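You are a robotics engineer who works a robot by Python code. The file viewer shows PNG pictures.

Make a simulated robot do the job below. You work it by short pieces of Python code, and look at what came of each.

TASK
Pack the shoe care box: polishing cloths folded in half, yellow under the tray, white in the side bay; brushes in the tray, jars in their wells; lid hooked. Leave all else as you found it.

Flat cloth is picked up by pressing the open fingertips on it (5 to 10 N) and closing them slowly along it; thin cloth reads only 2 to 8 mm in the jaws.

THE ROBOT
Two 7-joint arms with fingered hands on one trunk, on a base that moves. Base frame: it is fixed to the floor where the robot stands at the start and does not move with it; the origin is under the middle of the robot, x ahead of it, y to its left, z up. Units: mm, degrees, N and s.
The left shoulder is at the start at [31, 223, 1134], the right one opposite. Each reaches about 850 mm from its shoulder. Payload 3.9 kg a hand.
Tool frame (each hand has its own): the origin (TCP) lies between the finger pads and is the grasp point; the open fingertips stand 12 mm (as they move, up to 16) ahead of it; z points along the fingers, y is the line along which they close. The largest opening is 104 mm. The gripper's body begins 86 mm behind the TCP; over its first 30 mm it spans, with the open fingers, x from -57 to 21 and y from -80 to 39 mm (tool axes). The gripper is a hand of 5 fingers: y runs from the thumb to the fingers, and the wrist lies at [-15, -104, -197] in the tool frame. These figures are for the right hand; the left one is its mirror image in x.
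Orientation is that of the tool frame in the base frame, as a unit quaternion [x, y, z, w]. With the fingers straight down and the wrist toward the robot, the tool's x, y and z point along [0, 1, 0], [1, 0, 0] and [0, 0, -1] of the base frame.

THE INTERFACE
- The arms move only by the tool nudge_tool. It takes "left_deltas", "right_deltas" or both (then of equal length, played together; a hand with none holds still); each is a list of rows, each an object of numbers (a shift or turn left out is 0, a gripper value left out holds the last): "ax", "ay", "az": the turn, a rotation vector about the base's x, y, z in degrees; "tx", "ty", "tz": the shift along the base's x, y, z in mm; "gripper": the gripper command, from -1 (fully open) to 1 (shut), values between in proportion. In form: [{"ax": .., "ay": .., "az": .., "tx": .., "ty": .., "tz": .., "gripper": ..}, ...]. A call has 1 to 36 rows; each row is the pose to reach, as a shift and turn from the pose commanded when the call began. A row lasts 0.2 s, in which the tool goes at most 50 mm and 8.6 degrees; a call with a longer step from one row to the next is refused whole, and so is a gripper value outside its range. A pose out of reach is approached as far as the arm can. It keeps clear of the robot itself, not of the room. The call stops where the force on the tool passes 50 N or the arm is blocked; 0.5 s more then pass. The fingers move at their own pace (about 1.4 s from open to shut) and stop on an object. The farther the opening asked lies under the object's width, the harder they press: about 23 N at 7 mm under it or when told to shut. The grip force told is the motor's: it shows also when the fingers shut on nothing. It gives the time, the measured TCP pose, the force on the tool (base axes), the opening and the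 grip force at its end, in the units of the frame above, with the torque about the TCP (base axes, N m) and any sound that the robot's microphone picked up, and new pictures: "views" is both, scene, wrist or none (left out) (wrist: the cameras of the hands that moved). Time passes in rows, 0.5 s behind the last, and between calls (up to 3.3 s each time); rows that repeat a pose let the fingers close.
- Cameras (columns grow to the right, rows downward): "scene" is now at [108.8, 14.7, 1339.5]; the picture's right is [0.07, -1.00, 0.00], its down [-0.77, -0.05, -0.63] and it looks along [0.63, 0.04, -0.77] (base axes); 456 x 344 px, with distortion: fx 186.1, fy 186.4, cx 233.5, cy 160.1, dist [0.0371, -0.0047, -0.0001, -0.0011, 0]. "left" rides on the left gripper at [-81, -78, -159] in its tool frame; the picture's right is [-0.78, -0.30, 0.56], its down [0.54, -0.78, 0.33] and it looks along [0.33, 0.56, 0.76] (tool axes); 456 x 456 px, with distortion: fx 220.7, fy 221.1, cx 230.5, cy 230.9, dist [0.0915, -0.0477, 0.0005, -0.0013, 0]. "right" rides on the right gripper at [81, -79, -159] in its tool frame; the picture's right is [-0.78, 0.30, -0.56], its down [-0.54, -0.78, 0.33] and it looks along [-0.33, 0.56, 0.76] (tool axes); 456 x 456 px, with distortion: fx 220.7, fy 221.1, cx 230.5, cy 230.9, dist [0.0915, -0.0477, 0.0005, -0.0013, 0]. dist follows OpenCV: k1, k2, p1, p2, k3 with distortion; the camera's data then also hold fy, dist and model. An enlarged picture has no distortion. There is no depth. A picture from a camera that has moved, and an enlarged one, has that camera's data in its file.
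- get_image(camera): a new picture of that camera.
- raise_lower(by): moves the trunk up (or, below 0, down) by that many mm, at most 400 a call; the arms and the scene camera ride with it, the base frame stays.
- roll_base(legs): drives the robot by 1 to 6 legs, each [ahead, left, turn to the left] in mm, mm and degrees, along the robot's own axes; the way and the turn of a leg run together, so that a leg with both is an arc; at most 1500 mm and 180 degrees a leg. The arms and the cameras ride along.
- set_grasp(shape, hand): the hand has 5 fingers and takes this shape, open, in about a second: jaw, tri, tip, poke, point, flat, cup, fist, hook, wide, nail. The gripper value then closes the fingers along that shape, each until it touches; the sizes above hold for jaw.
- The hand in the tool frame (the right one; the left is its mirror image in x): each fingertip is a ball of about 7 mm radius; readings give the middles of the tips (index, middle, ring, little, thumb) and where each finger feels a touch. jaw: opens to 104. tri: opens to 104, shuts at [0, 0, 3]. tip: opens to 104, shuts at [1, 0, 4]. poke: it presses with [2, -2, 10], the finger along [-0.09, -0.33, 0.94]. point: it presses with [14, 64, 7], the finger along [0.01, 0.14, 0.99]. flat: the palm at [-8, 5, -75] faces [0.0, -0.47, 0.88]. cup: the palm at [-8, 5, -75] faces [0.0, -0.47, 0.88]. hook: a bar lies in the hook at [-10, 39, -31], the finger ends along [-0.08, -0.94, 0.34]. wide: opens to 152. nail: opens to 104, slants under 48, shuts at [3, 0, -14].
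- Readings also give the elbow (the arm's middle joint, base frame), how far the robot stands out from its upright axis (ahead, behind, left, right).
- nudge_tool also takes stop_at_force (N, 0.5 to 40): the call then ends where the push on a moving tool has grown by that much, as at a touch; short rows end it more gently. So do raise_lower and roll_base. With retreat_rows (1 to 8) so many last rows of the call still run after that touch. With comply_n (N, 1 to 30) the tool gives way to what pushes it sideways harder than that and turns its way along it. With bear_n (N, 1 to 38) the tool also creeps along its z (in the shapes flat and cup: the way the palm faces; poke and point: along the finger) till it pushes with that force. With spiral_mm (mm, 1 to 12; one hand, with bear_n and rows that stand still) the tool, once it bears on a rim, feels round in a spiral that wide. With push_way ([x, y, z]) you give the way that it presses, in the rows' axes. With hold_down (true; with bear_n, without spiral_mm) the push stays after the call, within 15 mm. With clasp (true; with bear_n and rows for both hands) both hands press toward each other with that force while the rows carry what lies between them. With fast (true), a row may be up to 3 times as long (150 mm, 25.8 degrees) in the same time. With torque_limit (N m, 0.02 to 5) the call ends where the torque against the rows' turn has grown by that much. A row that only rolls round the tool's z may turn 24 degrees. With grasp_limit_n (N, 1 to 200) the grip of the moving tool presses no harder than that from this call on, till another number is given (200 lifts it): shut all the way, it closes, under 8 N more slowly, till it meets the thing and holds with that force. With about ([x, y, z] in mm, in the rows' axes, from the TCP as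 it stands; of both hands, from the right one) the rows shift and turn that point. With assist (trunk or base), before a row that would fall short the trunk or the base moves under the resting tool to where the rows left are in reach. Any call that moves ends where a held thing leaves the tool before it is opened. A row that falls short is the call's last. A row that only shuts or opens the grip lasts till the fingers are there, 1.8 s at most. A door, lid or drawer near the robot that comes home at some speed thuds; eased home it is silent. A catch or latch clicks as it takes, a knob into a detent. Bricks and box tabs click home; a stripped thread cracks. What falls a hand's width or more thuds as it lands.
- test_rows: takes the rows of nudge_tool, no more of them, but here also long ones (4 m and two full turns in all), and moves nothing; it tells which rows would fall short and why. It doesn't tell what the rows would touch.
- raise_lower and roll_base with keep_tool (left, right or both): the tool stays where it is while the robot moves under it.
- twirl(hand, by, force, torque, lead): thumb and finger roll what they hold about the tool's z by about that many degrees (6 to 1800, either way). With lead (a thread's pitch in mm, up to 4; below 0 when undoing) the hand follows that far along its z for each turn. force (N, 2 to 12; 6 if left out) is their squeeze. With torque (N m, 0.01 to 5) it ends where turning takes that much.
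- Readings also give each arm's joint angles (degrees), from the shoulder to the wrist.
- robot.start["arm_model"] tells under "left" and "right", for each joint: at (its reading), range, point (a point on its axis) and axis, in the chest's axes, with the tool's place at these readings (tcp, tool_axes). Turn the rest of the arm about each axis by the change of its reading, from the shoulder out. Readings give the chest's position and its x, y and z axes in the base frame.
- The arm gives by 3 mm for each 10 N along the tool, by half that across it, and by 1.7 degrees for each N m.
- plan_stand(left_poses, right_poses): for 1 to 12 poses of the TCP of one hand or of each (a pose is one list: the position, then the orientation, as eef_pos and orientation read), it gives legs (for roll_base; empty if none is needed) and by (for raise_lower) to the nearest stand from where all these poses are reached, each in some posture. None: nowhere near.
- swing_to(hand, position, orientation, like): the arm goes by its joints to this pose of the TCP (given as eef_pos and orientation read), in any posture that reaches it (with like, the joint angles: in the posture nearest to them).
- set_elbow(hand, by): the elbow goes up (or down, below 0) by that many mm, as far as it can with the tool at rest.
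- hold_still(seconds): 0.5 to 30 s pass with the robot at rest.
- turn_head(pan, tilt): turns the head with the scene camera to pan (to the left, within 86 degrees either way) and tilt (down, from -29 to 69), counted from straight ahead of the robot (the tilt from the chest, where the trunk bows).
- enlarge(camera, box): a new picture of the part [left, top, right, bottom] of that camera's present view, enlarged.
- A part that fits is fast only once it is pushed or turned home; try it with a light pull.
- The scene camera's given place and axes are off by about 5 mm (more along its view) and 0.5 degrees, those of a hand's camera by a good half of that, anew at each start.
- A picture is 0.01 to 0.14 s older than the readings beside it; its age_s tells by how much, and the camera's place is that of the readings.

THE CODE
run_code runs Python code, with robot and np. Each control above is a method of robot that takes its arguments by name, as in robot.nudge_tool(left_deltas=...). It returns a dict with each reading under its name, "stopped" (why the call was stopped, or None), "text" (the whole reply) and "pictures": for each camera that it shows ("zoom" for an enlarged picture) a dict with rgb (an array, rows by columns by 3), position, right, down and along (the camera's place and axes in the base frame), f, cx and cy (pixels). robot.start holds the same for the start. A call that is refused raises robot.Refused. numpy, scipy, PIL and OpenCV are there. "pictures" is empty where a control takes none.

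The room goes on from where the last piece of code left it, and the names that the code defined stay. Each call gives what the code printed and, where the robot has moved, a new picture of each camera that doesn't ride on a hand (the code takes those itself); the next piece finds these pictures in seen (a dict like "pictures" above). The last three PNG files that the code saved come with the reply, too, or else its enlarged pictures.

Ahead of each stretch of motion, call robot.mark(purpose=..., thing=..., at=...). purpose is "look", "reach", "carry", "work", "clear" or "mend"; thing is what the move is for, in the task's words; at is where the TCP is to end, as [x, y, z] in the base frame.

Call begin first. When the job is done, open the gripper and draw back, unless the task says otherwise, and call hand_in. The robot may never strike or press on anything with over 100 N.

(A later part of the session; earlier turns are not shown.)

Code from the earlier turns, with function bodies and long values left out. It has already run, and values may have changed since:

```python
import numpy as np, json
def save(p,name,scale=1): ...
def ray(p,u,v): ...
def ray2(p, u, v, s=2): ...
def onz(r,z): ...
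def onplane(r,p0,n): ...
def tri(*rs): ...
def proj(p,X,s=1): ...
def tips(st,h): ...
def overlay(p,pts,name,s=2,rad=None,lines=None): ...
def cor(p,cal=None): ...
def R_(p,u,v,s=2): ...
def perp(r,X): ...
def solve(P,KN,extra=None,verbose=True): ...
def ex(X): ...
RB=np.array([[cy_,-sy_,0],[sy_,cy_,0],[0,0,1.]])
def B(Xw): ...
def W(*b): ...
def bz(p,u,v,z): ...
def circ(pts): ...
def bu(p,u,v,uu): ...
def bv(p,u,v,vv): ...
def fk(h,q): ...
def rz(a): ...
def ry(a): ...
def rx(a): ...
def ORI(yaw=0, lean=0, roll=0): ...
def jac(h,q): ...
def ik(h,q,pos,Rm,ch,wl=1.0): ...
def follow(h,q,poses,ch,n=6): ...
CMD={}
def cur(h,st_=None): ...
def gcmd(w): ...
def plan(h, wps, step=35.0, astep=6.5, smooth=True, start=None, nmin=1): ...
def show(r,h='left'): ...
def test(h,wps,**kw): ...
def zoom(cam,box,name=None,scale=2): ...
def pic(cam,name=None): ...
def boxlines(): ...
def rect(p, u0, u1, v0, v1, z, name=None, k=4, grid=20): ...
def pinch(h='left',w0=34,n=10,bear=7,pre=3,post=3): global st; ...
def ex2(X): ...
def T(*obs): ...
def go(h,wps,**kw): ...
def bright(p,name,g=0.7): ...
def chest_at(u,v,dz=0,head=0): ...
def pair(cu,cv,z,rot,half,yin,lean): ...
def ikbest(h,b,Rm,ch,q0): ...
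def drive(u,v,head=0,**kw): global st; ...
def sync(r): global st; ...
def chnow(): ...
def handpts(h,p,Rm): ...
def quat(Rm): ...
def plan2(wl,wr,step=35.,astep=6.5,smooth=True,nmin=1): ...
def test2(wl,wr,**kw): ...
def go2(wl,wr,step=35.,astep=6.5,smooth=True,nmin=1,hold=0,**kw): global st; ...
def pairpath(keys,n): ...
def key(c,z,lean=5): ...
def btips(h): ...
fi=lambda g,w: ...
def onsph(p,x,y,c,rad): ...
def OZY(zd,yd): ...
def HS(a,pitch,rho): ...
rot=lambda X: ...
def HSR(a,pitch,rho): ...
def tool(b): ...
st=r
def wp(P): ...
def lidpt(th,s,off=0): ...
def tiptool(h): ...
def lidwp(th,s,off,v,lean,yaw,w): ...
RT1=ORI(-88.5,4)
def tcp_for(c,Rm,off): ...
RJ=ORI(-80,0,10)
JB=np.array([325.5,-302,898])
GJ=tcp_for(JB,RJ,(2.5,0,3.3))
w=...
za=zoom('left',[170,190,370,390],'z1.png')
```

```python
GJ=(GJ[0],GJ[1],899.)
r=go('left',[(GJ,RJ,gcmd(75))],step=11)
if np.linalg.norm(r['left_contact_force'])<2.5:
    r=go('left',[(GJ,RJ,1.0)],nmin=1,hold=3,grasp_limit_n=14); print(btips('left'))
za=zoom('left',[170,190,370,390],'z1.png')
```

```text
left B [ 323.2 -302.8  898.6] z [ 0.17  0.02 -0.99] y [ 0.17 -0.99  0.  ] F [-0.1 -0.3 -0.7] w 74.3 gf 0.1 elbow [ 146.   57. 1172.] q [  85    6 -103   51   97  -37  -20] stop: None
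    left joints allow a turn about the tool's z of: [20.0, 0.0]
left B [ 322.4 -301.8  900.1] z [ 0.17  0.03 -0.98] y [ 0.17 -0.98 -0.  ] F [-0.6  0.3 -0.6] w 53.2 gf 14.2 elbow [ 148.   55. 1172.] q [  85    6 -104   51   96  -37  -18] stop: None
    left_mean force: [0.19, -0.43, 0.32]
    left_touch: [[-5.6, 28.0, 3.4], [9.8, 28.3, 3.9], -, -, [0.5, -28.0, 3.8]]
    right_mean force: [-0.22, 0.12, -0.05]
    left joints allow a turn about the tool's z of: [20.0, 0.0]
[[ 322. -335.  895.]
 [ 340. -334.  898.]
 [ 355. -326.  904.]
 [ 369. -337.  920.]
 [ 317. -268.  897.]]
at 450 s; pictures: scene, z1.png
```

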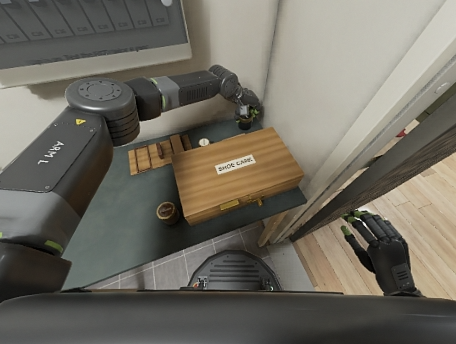

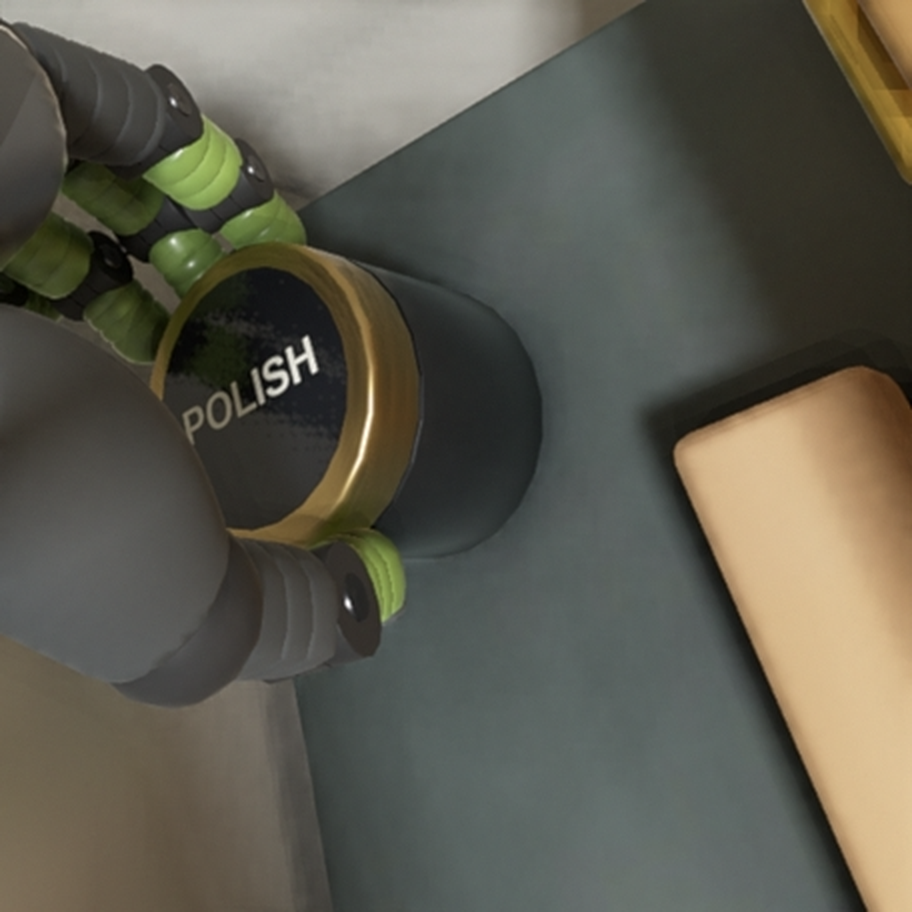

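```python
RJ2=ORI(-55,0,10); TB=tcp_for((160,90,897),RJ2,(2.5,0,3.3)); print(TB)
w=[((320,-301,922),ORI(-77,0,10),1.0),((288,-280,972),ORI(-63,0,10),1.0),((245,-200,1005),RJ2,1.0),((190,10,1005),RJ2,1.0),((162,80,965),RJ2,1.0),((TB[0],TB[1],912),RJ2,1.0)]
t=test('left',w+[(TB,RJ2,1.0)])
follow('left',st['left_joint angles'],[('a',x[0],x[1]) for x in w],chnow());
if 'every row' in t['text']:
    robot.mark(purpose='carry',thing='black polish jar out from behind the box',at=[float(x) for x in W(TB)])
    r=go('left',w,step=32)
    if not r['stopped']:
        r=go('left',[((TB[0],TB[1],896),RJ2,1.0)],step=4,stop_at_force=2.5)
za=zoom('left',[170,190,370,390],'z1.png')
```

```text
(np.float64(157.51382573263535), np.float64(88.25916203668827), np.float64(899.815745140773))
17 rows: ['every row is in reach', 'left fingertips at the last pose, as now bent (base frame): [[591.0, 359.0, 895.0], [604.0, 369.0, 898.0], [613.0, 384.0, 904.0], [632.0, 381.0, 920.0], [552.0, 414.0, 897.0]]']
a          err   0.0 q [  90    9 -107   59   91  -37   -7] elbow [ 149.   62. 1196.] wrist [ 268. -205. 1118.]
a          err   0.0 q [ 100   12 -112   77   75  -43   31] elbow [ 151.   84. 1254.] wrist [ 214. -200. 1168.]
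a          err   0.0 q [ 108   25 -113  101   65  -51   52] elbow [ 150.  158. 1292.] wrist [ 161. -131. 1201.]
a          err   0.0 q [ 117   66 -121  134   60  -52   42] elbow [  64.  372. 1269.] wrist [ 106.   79. 1201.]
a          err   0.0 q [ 115   84 -127  141   53  -50   31] elbow [  -8.  434. 1222.] wrist [  78.  149. 1161.]
a          err   0.0 q [ 106   83 -132  138   38  -43   38] elbow [  -3.  431. 1214.] wrist [  73.  158. 1108.]
left B [157.7  88.7 911.9] z [ 0.14  0.1  -0.98] y [ 0.57 -0.82  0.  ] F [ 0.1  1.  -2.4] w 48.5 gf 13.9 elbow [   5.  440. 1210.] q [ 105   82 -129  138   40  -44   38] stop: None
    left_touch: [[-4.7, 27.4, 4.6], [10.0, 27.5, 4.1], -, -, [-0.3, -27.6, 3.0]]
    left joints allow a turn about the tool's z of: [230.0, -30.0]
left B [157.7  87.9 900.8] z [ 0.14  0.1  -0.99] y [ 0.57 -0.82  0.  ] F [-0.1 -0.5 -0.2] w 48.4 gf 13.9 elbow [   7.  438. 1200.] q [  94   82 -121  137   37  -44   39] stop: stopped in row 4 (left hand): the force on the tool changed by as much as was asked; the commanded pose now lies on the row's line, as far along as the tool got
    left_touch: [[-4.5, 27.9, 4.0], [10.2, 28.2, 4.7], -, -, [0.0, -28.4, 3.7]]
    left joints allow a turn about the tool's z of: [230.0, -110.0]
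    stopped in row 4 (left hand): the force on the tool changed by as much as was asked; the commanded pose now lies on the row's line, as far along as the tool got
at 456 s; pictures: scene, z1.png
```

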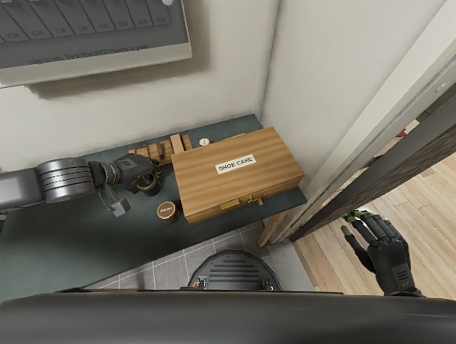

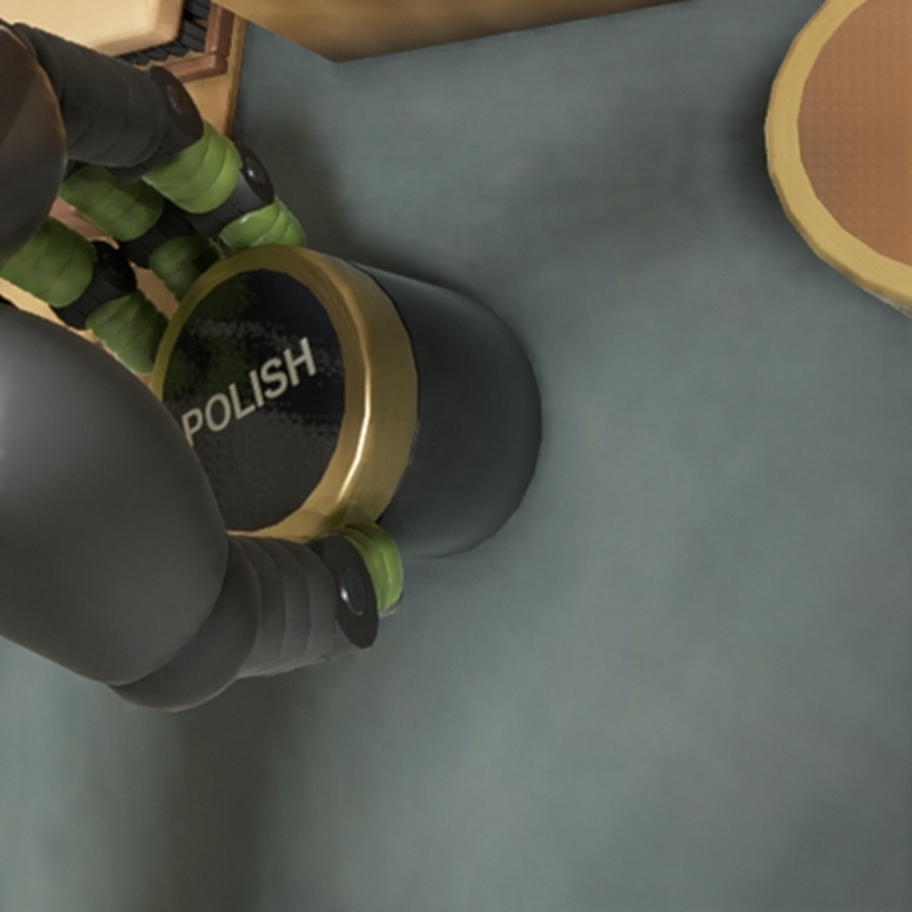

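```python
robot.mark(purpose='clear',thing='black polish jar',at=[float(x) for x in W(160,85,935)])
p0=tuple(B(CMD['left'][0]))
r=go('left',[(p0,RJ2,gcmd(74))],nmin=1,hold=2)
RB2=ORI(-86.7,0); G2=(246,-230,873.5)
w=[((p0[0],p0[1],932),RJ2,gcmd(76)),((185,30,975),ORI(-60,0,10),gcmd(88)),((235,-150,975),ORI(-67,0,10),-1.0),((245,-222,948),ORI(-80,0,5),-1.0),((246,-230,905),RB2,-1.0)]
t=test('left',w+[(G2,RB2,-1.0)])
follow('left',st['left_joint angles'],[('a',x[0],x[1]) for x in w],chnow());
if 'every row' in t['text'] and r['left_grip_width']>62:
    robot.mark(purpose='reach',thing='second brush',at=[float(x) for x in W(G2)])
    r=go('left',w,step=30,hold=1); print(btips('left'))
za=zoom('left',[150,170,390,410],'z1.png'); rect(za,190,320,-310,-150,873,'q1.png',5)
```

```text
left B [157.6  88.1 900.8] z [ 0.14  0.1  -0.98] y [ 0.57 -0.82  0.  ] F [-0.4  0.1 -0.1] w 74.2 gf 0.0 elbow [   9.  438. 1202.] q [  94   82 -121  137   37  -43   39] stop: None
    left_mean force: [0.11, -0.01, 0.05]
    right_mean force: [0.03, 0.36, 0.13]
    left joints allow a turn about the tool's z of: [230.0, -110.0]
13 rows: ['every row is in reach', 'left fingertips at the last pose, as now bent (base frame): [[693.0, 35.0, 869.0], [711.0, 38.0, 869.0], [727.0, 40.0, 872.0], [740.0, 43.0, 886.0], [685.0, 124.0, 870.0]]']
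a          err   0.0 q [  99   85 -119  140   45  -47   33] elbow [ -11.  437. 1208.] wrist [  73.  157. 1128.]
a          err   0.0 q [ 104   73 -114  135   58  -50   31] elbow [  46.  397. 1230.] wrist [ 107.  106. 1171.]
a          err   0.0 q [ 100   37 -108  109   63  -47   35] elbow [ 148.  228. 1246.] wrist [ 167.  -65. 1171.]
a          err   0.0 q [  94   27 -105   90   83  -39    7] elbow [ 159.  168. 1220.] wrist [ 215. -120. 1146.]
a          err   0.0 q [  86   25 -101   81   97  -40  -15] elbow [ 159.  156. 1178.] wrist [ 245. -125. 1104.]
left B [ 244.6 -231.7  904.4] z [ 0.  0. -1.] y [ 0.06 -1.   -0.  ] F [0.  0.  0.6] w 100.9 gf 0.2 elbow [ 165.  152. 1181.] q [  87   23 -103   78   99  -39  -16] stop: None
    left joints allow a turn about the tool's z of: [60.0, -10.0]
[[ 241. -289.  901.]
 [ 259. -290.  900.]
 [ 276. -290.  905.]
 [ 291. -286.  923.]
 [ 241. -171.  903.]]
at 461 s; pictures: scene, z1.png, q1.png
```

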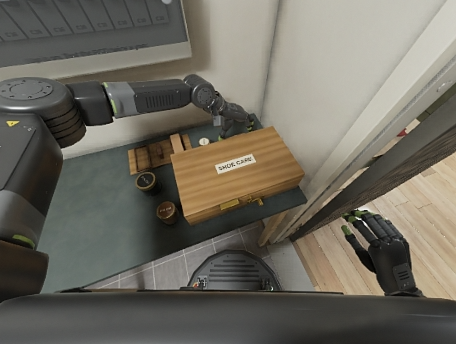

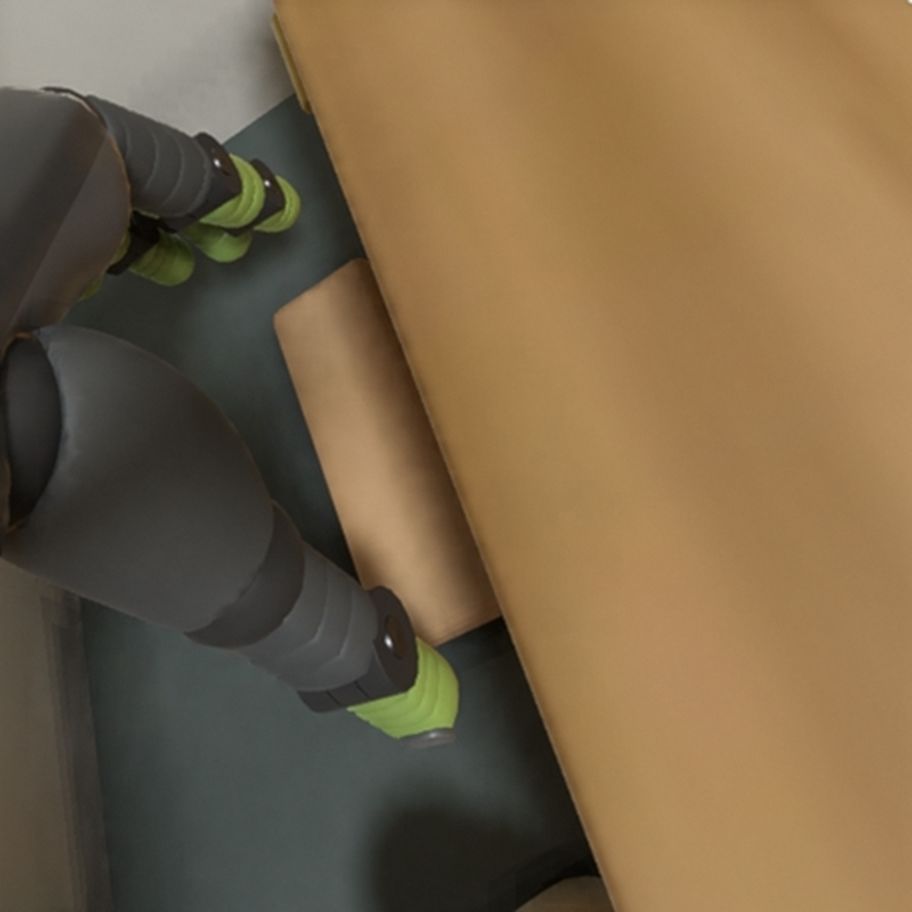

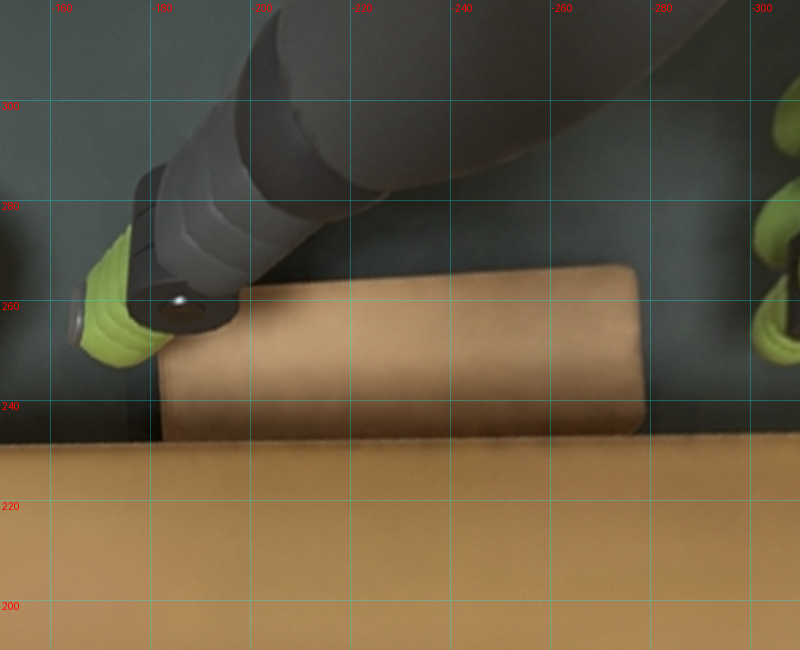

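```python
G2=(246,-230,874.5)
r=go('left',[((246,-230,890),RB2,-1.0),(G2,RB2,-1.0)],step=5,stop_at_force=2.5); print(btips('left'))
if not r['stopped']:
    r=go('left',[(G2,RB2,1.0)],nmin=1,hold=3,grasp_limit_n=10); print(btips('left'))
za=zoom('left',[150,170,390,410],'z1.png'); rect(za,190,320,-310,-150,873,'q1.png',5)
```

```text
left B [ 248.2 -225.7  874.6] z [ 0.  0. -1.] y [ 0.06 -1.   -0.  ] F [ 0.2 -0.2  0.5] w 101.4 gf 0.1 elbow [ 160.  150. 1157.] q [  83   23 -103   76   98  -37  -19] stop: None
    left_touch: [[-6.0, 48.7, -3.0], -, -, -, -]
    left joints allow a turn about the tool's z of: [60.0, 0.0]
[[ 245. -283.  872.]
 [ 263. -284.  870.]
 [ 279. -284.  875.]
 [ 294. -280.  893.]
 [ 244. -165.  874.]]
left B [ 245.8 -231.8  874. ] z [-0. -0. -1.] y [ 0.06 -1.    0.  ] F [-0.1  1.1  1.8] w 94.6 gf 10.0 elbow [ 163.  150. 1159.] q [  83   22 -102   76   98  -37  -19] stop: None
    left_mean force: [0.05, 0.53, 1.36]
    left_touch: [[-5.8, 47.2, -2.1], [11.8, 47.0, 3.3], -, -, [0.2, -47.6, -2.0]]
    right_mean force: [0.05, -0.07, -0.16]
    left joints allow a turn about the tool's z of: [60.0, 0.0]
[[ 243. -286.  870.]
 [ 260. -285.  870.]
 [ 276. -279.  875.]
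 [ 292. -279.  889.]
 [ 242. -177.  871.]]
at 464 s; pictures: scene, z1.png, q1.png
```

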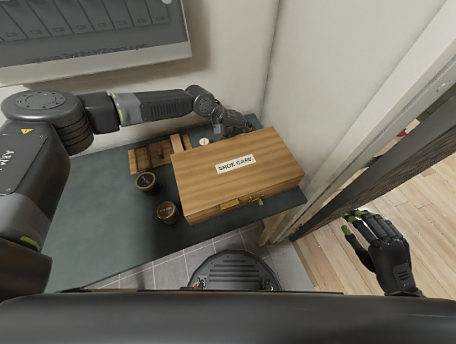

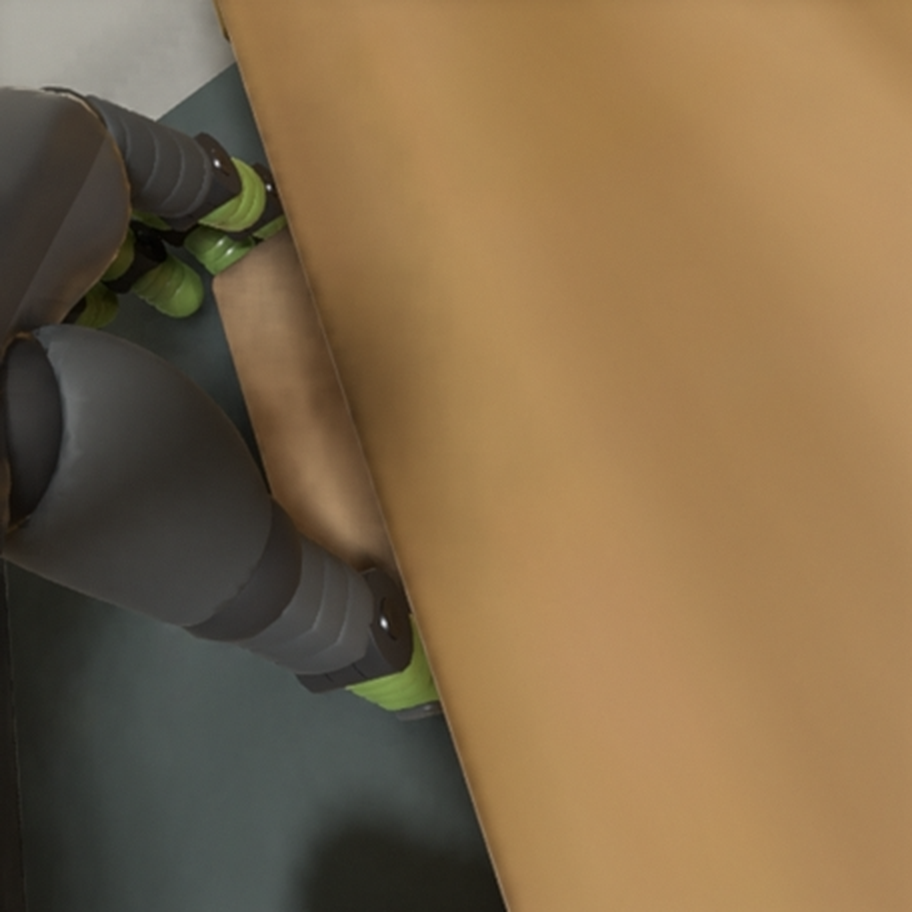

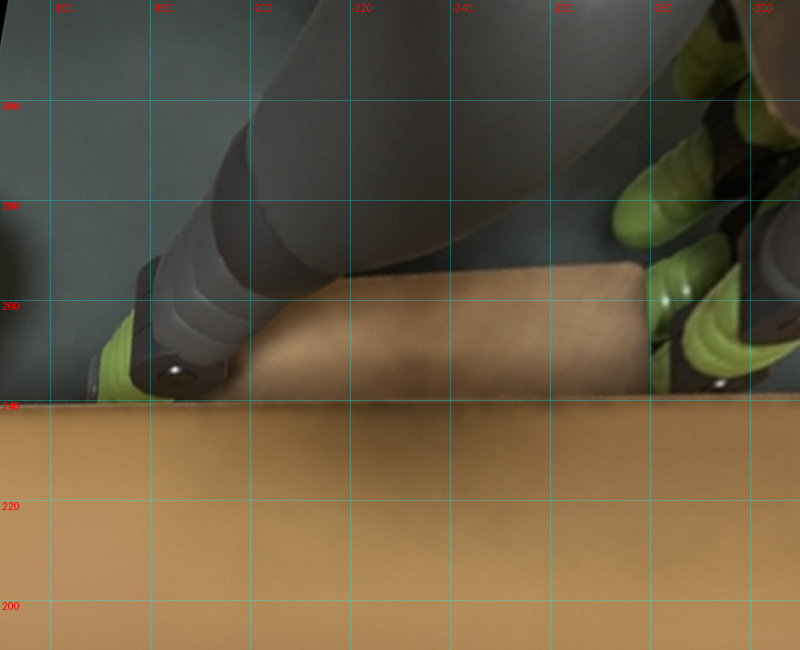

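```python
RT2=ORI(2.5,0); P2=(287.5,103,879.5)
w=[((249,-231,900),ORI(-85,0),1.0),((268,-215,945),ORI(-60,0),1.0),((286,-110,955),ORI(-30,0),1.0),((287.5,40,940),ORI(-3,0),1.0),((287.5,98,915),RT2,1.0),((287.5,103,897),RT2,1.0)]
t=test('left',w+[(P2,RT2,1.0)])
follow('left',st['left_joint angles'],[('a',x[0],x[1]) for x in w],chnow());
if 'every row' in t['text']:
    robot.mark(purpose='carry',thing='second brush into the tray',at=[float(x) for x in W(P2)])
    r=go('left',w,step=26,hold=2); print(btips('left'))
za=zoom('left',[150,170,390,410],'z1.png'); zs=zoom('scene',[110,115,210,190],'z2.png'); rect(za,220,360,20,160,864,'q1.png',5)
```

```text
17 rows: ['every row is in reach', 'left fingertips at the last pose, as now bent (base frame): [[755.0, 414.0, 876.0], [752.0, 431.0, 876.0], [745.0, 447.0, 880.0], [744.0, 462.0, 895.0], [646.0, 405.0, 876.0]]']
a          err   0.0 q [  87   24 -103   81   96  -38  -13] elbow [ 160.  153. 1181.] wrist [ 245. -126. 1098.]
a          err   0.0 q [  95   27 -107   90   74  -41   33] elbow [ 160.  165. 1223.] wrist [ 220. -121. 1143.]
a          err   0.0 q [  97   39 -108  104   56  -57   69] elbow [ 148.  236. 1231.] wrist [ 198.  -53. 1153.]
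a          err   0.0 q [  97   58 -110  116   48  -69   88] elbow [ 105.  332. 1221.] wrist [ 183.   51. 1138.]
a          err   0.0 q [  94   65 -112  117   43  -67   89] elbow [  78.  366. 1211.] wrist [ 182.   99. 1113.]
a          err   0.0 q [  92   65 -113  116   41  -65   91] elbow [  78.  366. 1205.] wrist [ 182.  104. 1095.]
left B [287.8  99.6 897.4] z [ 0.01 -0.   -1.  ] y [1.   0.05 0.01] F [ 0.7 -0.5 -0.9] w 95.6 gf 9.9 elbow [  84.  372. 1212.] q [  96   64 -119  116   40  -64   94] stop: None
    left_mean force: [0.14, 0.04, -0.57]
    left_touch: [[-6.3, 47.0, -0.8], [11.1, 47.6, 4.9], -, -, [-0.3, -47.4, -1.0]]
    right_mean force: [-0.03, -0.25, -0.16]
    left joints allow a turn about the tool's z of: [40.0, -110.0]
[[342.  96. 894.]
 [339. 112. 893.]
 [334. 130. 898.]
 [335. 145. 913.]
 [233.  97. 894.]]
at 470 s; pictures: scene, z1.png, z2.png, q1.png
```

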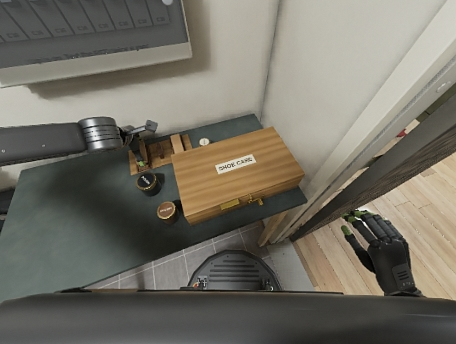

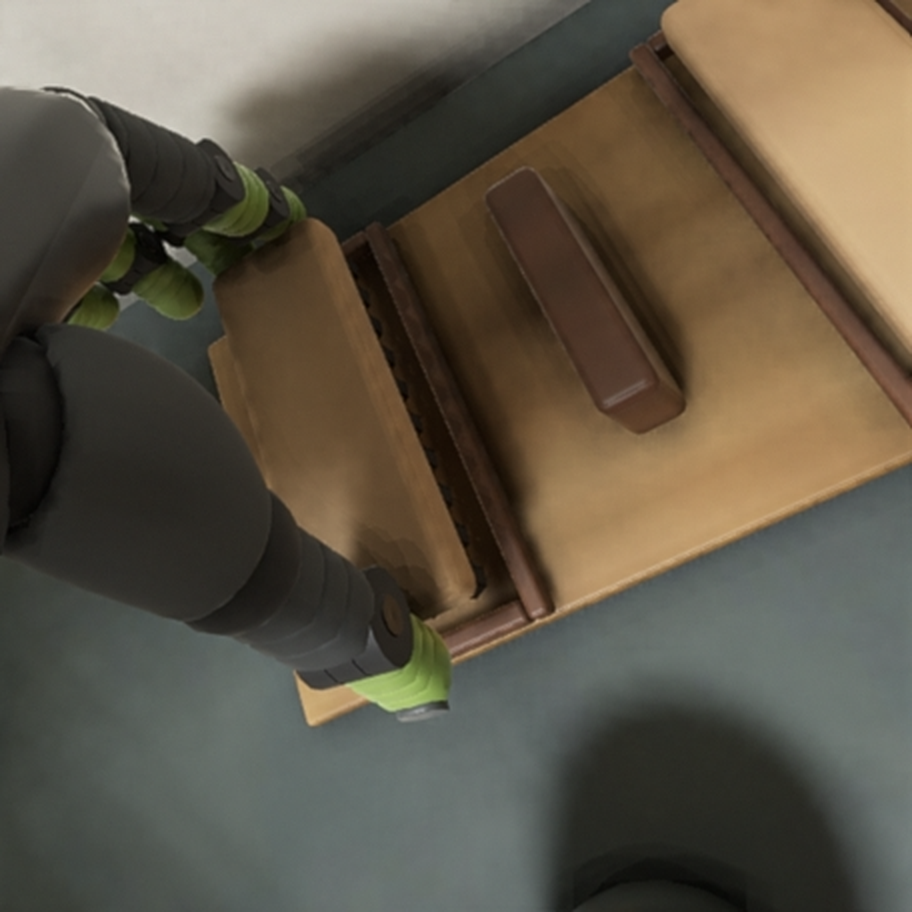

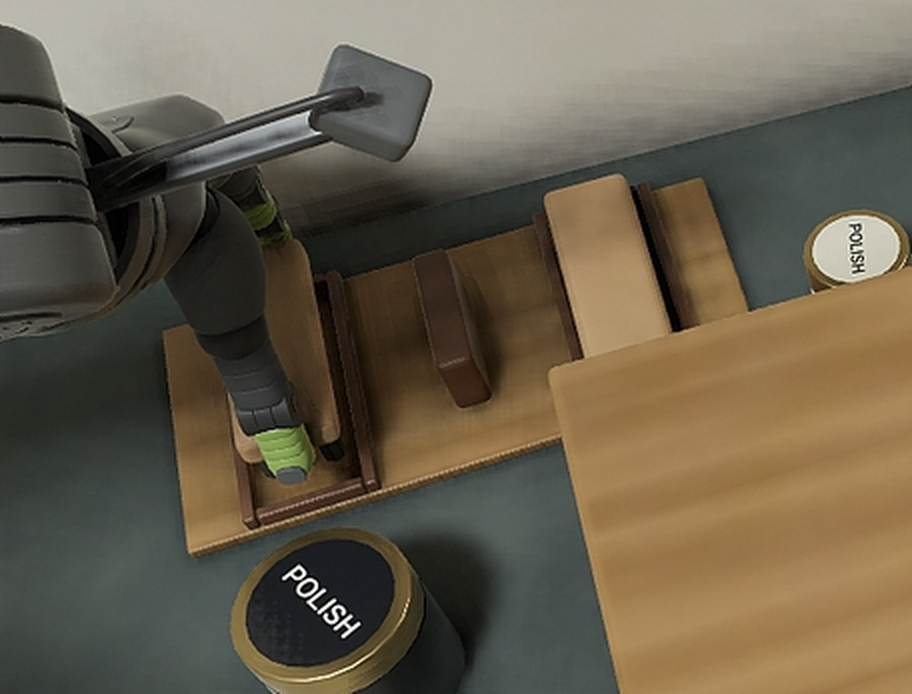

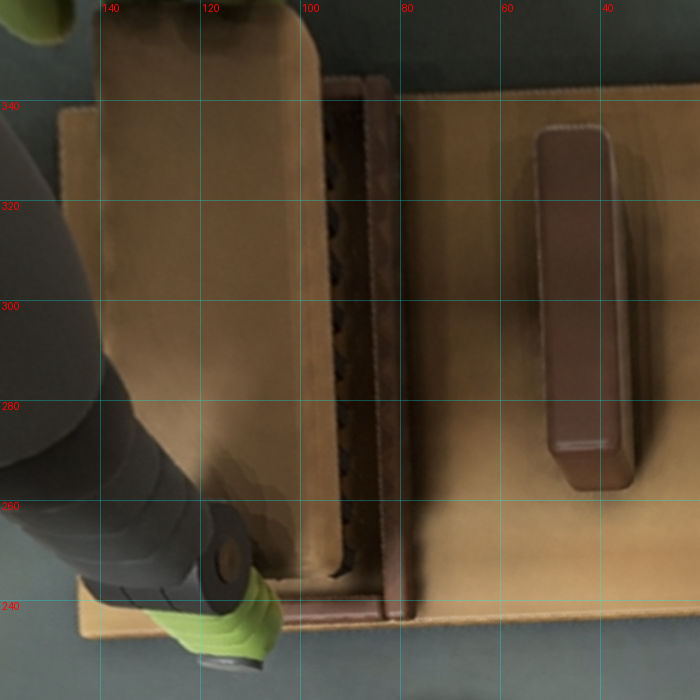

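```python
r=go('left',[((288.8,102.8,891),RT2,1.0),((288.8,102.8,876),RT2,1.0)],step=4,stop_at_force=2.5); print(btips('left'))
za=zoom('left',[150,170,390,410],'z1.png'); zs=zoom('scene',[110,115,210,190],'z2.png')
```

```text
left B [286.9 102.9 887. ] z [ 0.  0. -1.] y [1.   0.04 0.  ] F [-0.7  0.6  0.5] w 95.6 gf 10.6 elbow [  85.  371. 1207.] q [  95   64 -119  115   39  -63   94] stop: stopped in row 5 (left hand): the force on the tool changed by as much as was asked; the commanded pose now lies on the row's line, as far along as the tool got
    left_touch: [[-6.5, 45.3, -1.4], [10.2, 46.1, 3.6], -, -, [0.0, -49.1, -1.9]]
    left joints allow a turn about the tool's z of: [40.0, -110.0]
    stopped in row 5 (left hand): the force on the tool changed by as much as was asked; the commanded pose now lies on the row's line, as far along as the tool got
[[340. 100. 881.]
 [338. 114. 882.]
 [334. 133. 887.]
 [334. 149. 902.]
 [231. 100. 884.]]
at 471 s; pictures: scene, z1.png, z2.png
```

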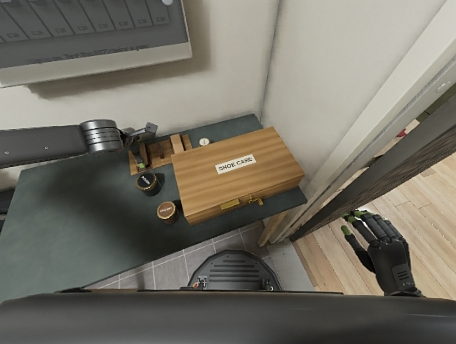

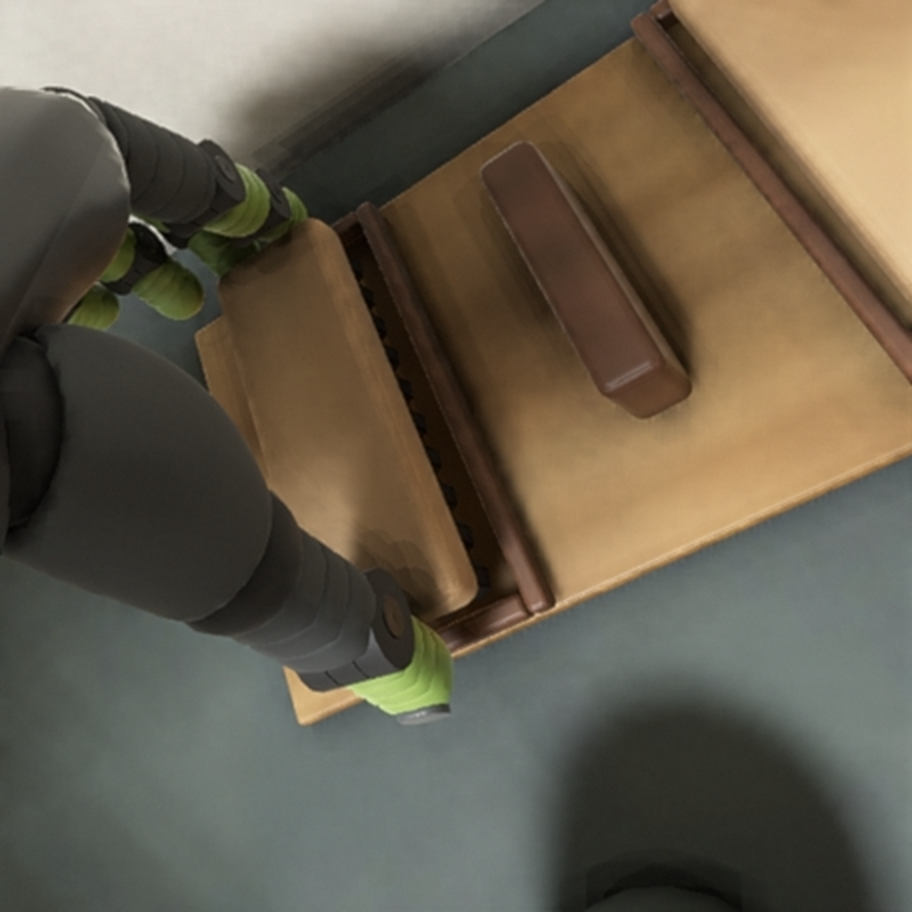

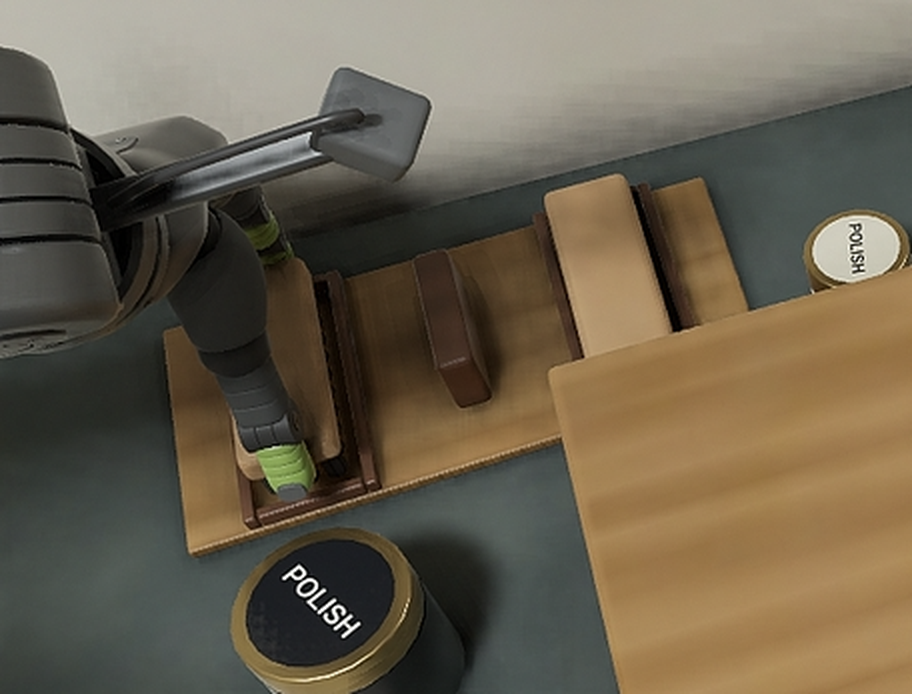

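```python
r=go('left',[((290,103,889),RT2,1.0),((291.3,103,888.5),RT2,1.0)],step=3,hold=1)
r=go('left',[((291.3,103,876),RT2,1.0)],step=3,stop_at_force=2.5); print(btips('left'))
za=zoom('left',[150,170,390,410],'z1.png'); zs=zoom('scene',[110,115,210,190],'z2.png')
```

```text
left B [292.6 101.9 888.8] z [ 0.  0. -1.] y [1.   0.04 0.  ] F [0.5 1.1 0.6] w 95.4 gf 9.9 elbow [  87.  369. 1207.] q [  95   64 -118  114   40  -62   93] stop: None
    left_touch: [[-5.9, 45.9, 0.6], [11.7, 44.8, 5.0], -, -, [-0.1, -49.7, -2.4]]
    left joints allow a turn about the tool's z of: [40.0, -110.0]
left B [291.1 104.9 881.5] z [ 0. -0. -1.] y [1.   0.04 0.  ] F [-0.   0.6  0.8] w 95.1 gf 10.3 elbow [  87.  368. 1203.] q [  93   64 -118  114   38  -62   94] stop: stopped in row 5 (left hand): the force on the tool changed by as much as was asked; the commanded pose now lies on the row's line, as far along as the tool got
    left_touch: [[-5.4, 46.7, -1.1], [11.1, 46.1, 3.8], -, -, [-0.6, -49.1, -2.4]]
    left joints allow a turn about the tool's z of: [40.0, -110.0]
    stopped in row 5 (left hand): the force on the tool changed by as much as was asked; the commanded pose now lies on the row's line, as far along as the tool got
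[[345. 103. 876.]
 [342. 118. 878.]
 [338. 135. 882.]
 [338. 151. 897.]
 [235. 103. 878.]]
at 473 s; pictures: scene, z1.png, z2.png
```

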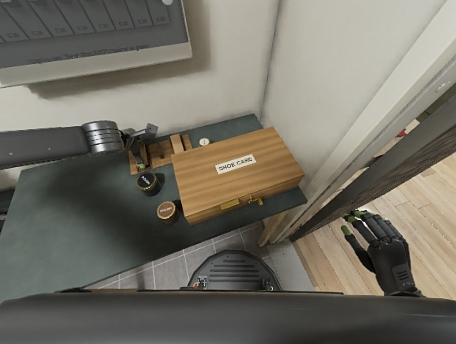

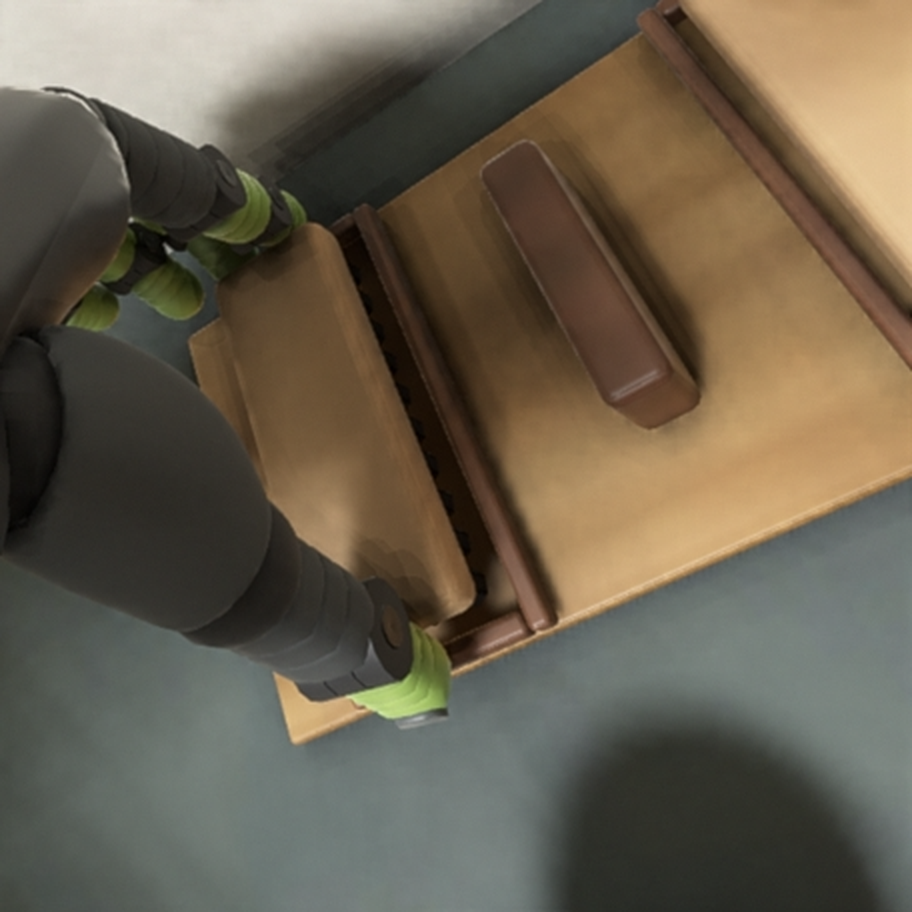

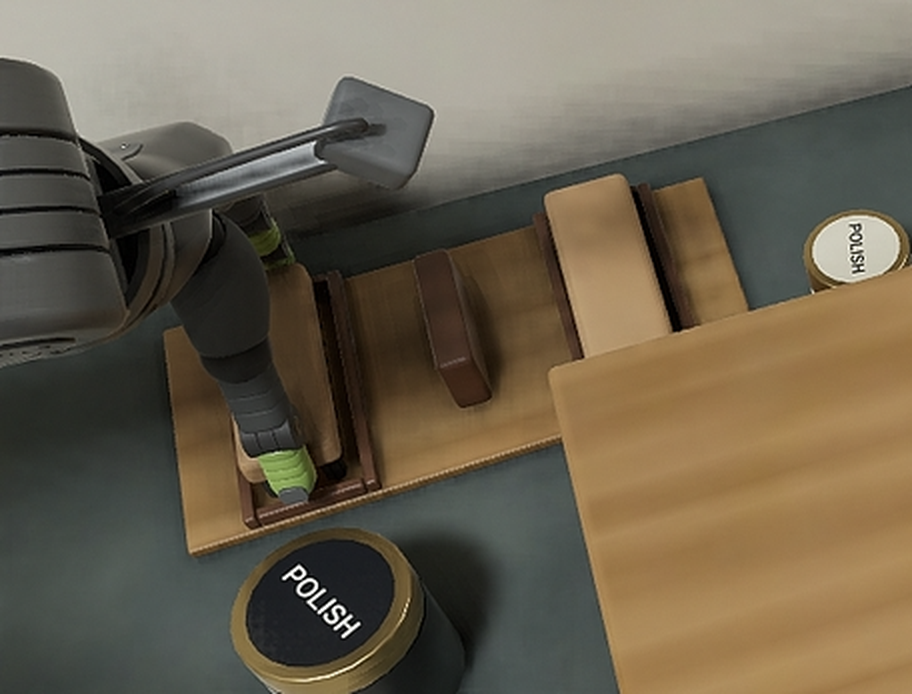

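```python
robot.mark(purpose='clear',thing='second brush in the tray',at=[float(x) for x in W(290,104,915)])
p0=B(CMD['left'][0]); p0=(p0[0]-1.2,p0[1],p0[2])
r=go('left',[(p0,RT2,-1.0)],nmin=1,hold=1)
RW=ORI(-68,0); GW=tcp_for((245,-113,903),RW,(2.5,0,3.3)); print(GW)
w=[((p0[0],p0[1],906),RT2,-1.0),((288,85,935),ORI(-8,0),gcmd(92)),((275,0,955),ORI(-35,0),gcmd(72)),((248,-102,950),ORI(-65,0),gcmd(58)),((GW[0],GW[1],930),RW,gcmd(58))]
t=test('left',w+[(GW,RW,gcmd(58))])
follow('left',st['left_joint angles'],[('a',x[0],x[1]) for x in w],chnow());
if 'every row' in t['text'] and r['left_grip_width']>98:
    robot.mark(purpose='reach',thing='pale polish jar',at=[float(x) for x in W(GW)])
    r=go('left',w,step=26,hold=2); print(btips('left'))
za=zoom('left',[150,170,390,410],'z1.png'); rect(za,190,300,-170,-60,910.5,'q1.png',6); zs=zoom('scene',[110,115,210,190],'z2.png')
```

```text
left B [291.2 104.3 881.2] z [ 0.  0. -1.] y [1.   0.04 0.  ] F [0.1 0.6 0. ] w 101.8 gf 0.1 elbow [  86.  371. 1205.] q [  93   64 -118  114   38  -62   94] stop: None
    left joints allow a turn about the tool's z of: [40.0, -110.0]
(np.float64(242.68204036358304), np.float64(-113.93651648353978), np.float64(906.3))
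13 rows: ['every row is in reach', 'left fingertips at the last pose, as now bent (base frame): [[696.0, 144.0, 902.0], [712.0, 151.0, 901.0], [725.0, 161.0, 906.0], [739.0, 168.0, 922.0], [650.0, 249.0, 906.0]]']
a          err   0.0 q [  97   65 -117  116   42  -64   91] elbow [  79.  366. 1216.] wrist [ 185.  106. 1105.]
a          err   0.0 q [ 101   66 -116  117   47  -60   79] elbow [  74.  371. 1227.] wrist [ 185.  105. 1134.]
a          err   0.0 q [ 103   59 -116  115   58  -48   56] elbow [  98.  339. 1241.] wrist [ 192.   65. 1154.]
a          err   0.0 q [ 102   45 -115  107   78  -36   24] elbow [ 135.  272. 1247.] wrist [ 208.   -4. 1149.]
a          err   0.0 q [  99   43 -116  105   77  -33   21] elbow [ 141.  260. 1238.] wrist [ 208.  -14. 1129.]
left B [ 241.1 -115.6  931.1] z [-0.    0.01 -1.  ] y [ 0.37 -0.93 -0.01] F [ 0.9  0.6 -0.3] w 58.3 gf 0.1 elbow [ 146.  259. 1234.] q [  99   42 -116  103   80  -33   19] stop: None
    left_mean force: [-0.32, -0.31, 0.08]
    right_mean force: [0.11, 0.2, -0.04]
    left joints allow a turn about the tool's z of: [0.0, -160.0]
[[ 249. -151.  927.]
 [ 265. -145.  926.]
 [ 279. -140.  931.]
 [ 295. -136.  943.]
 [ 227.  -81.  928.]]
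at 478 s; pictures: scene, z1.png, q1.png, z2.png
```

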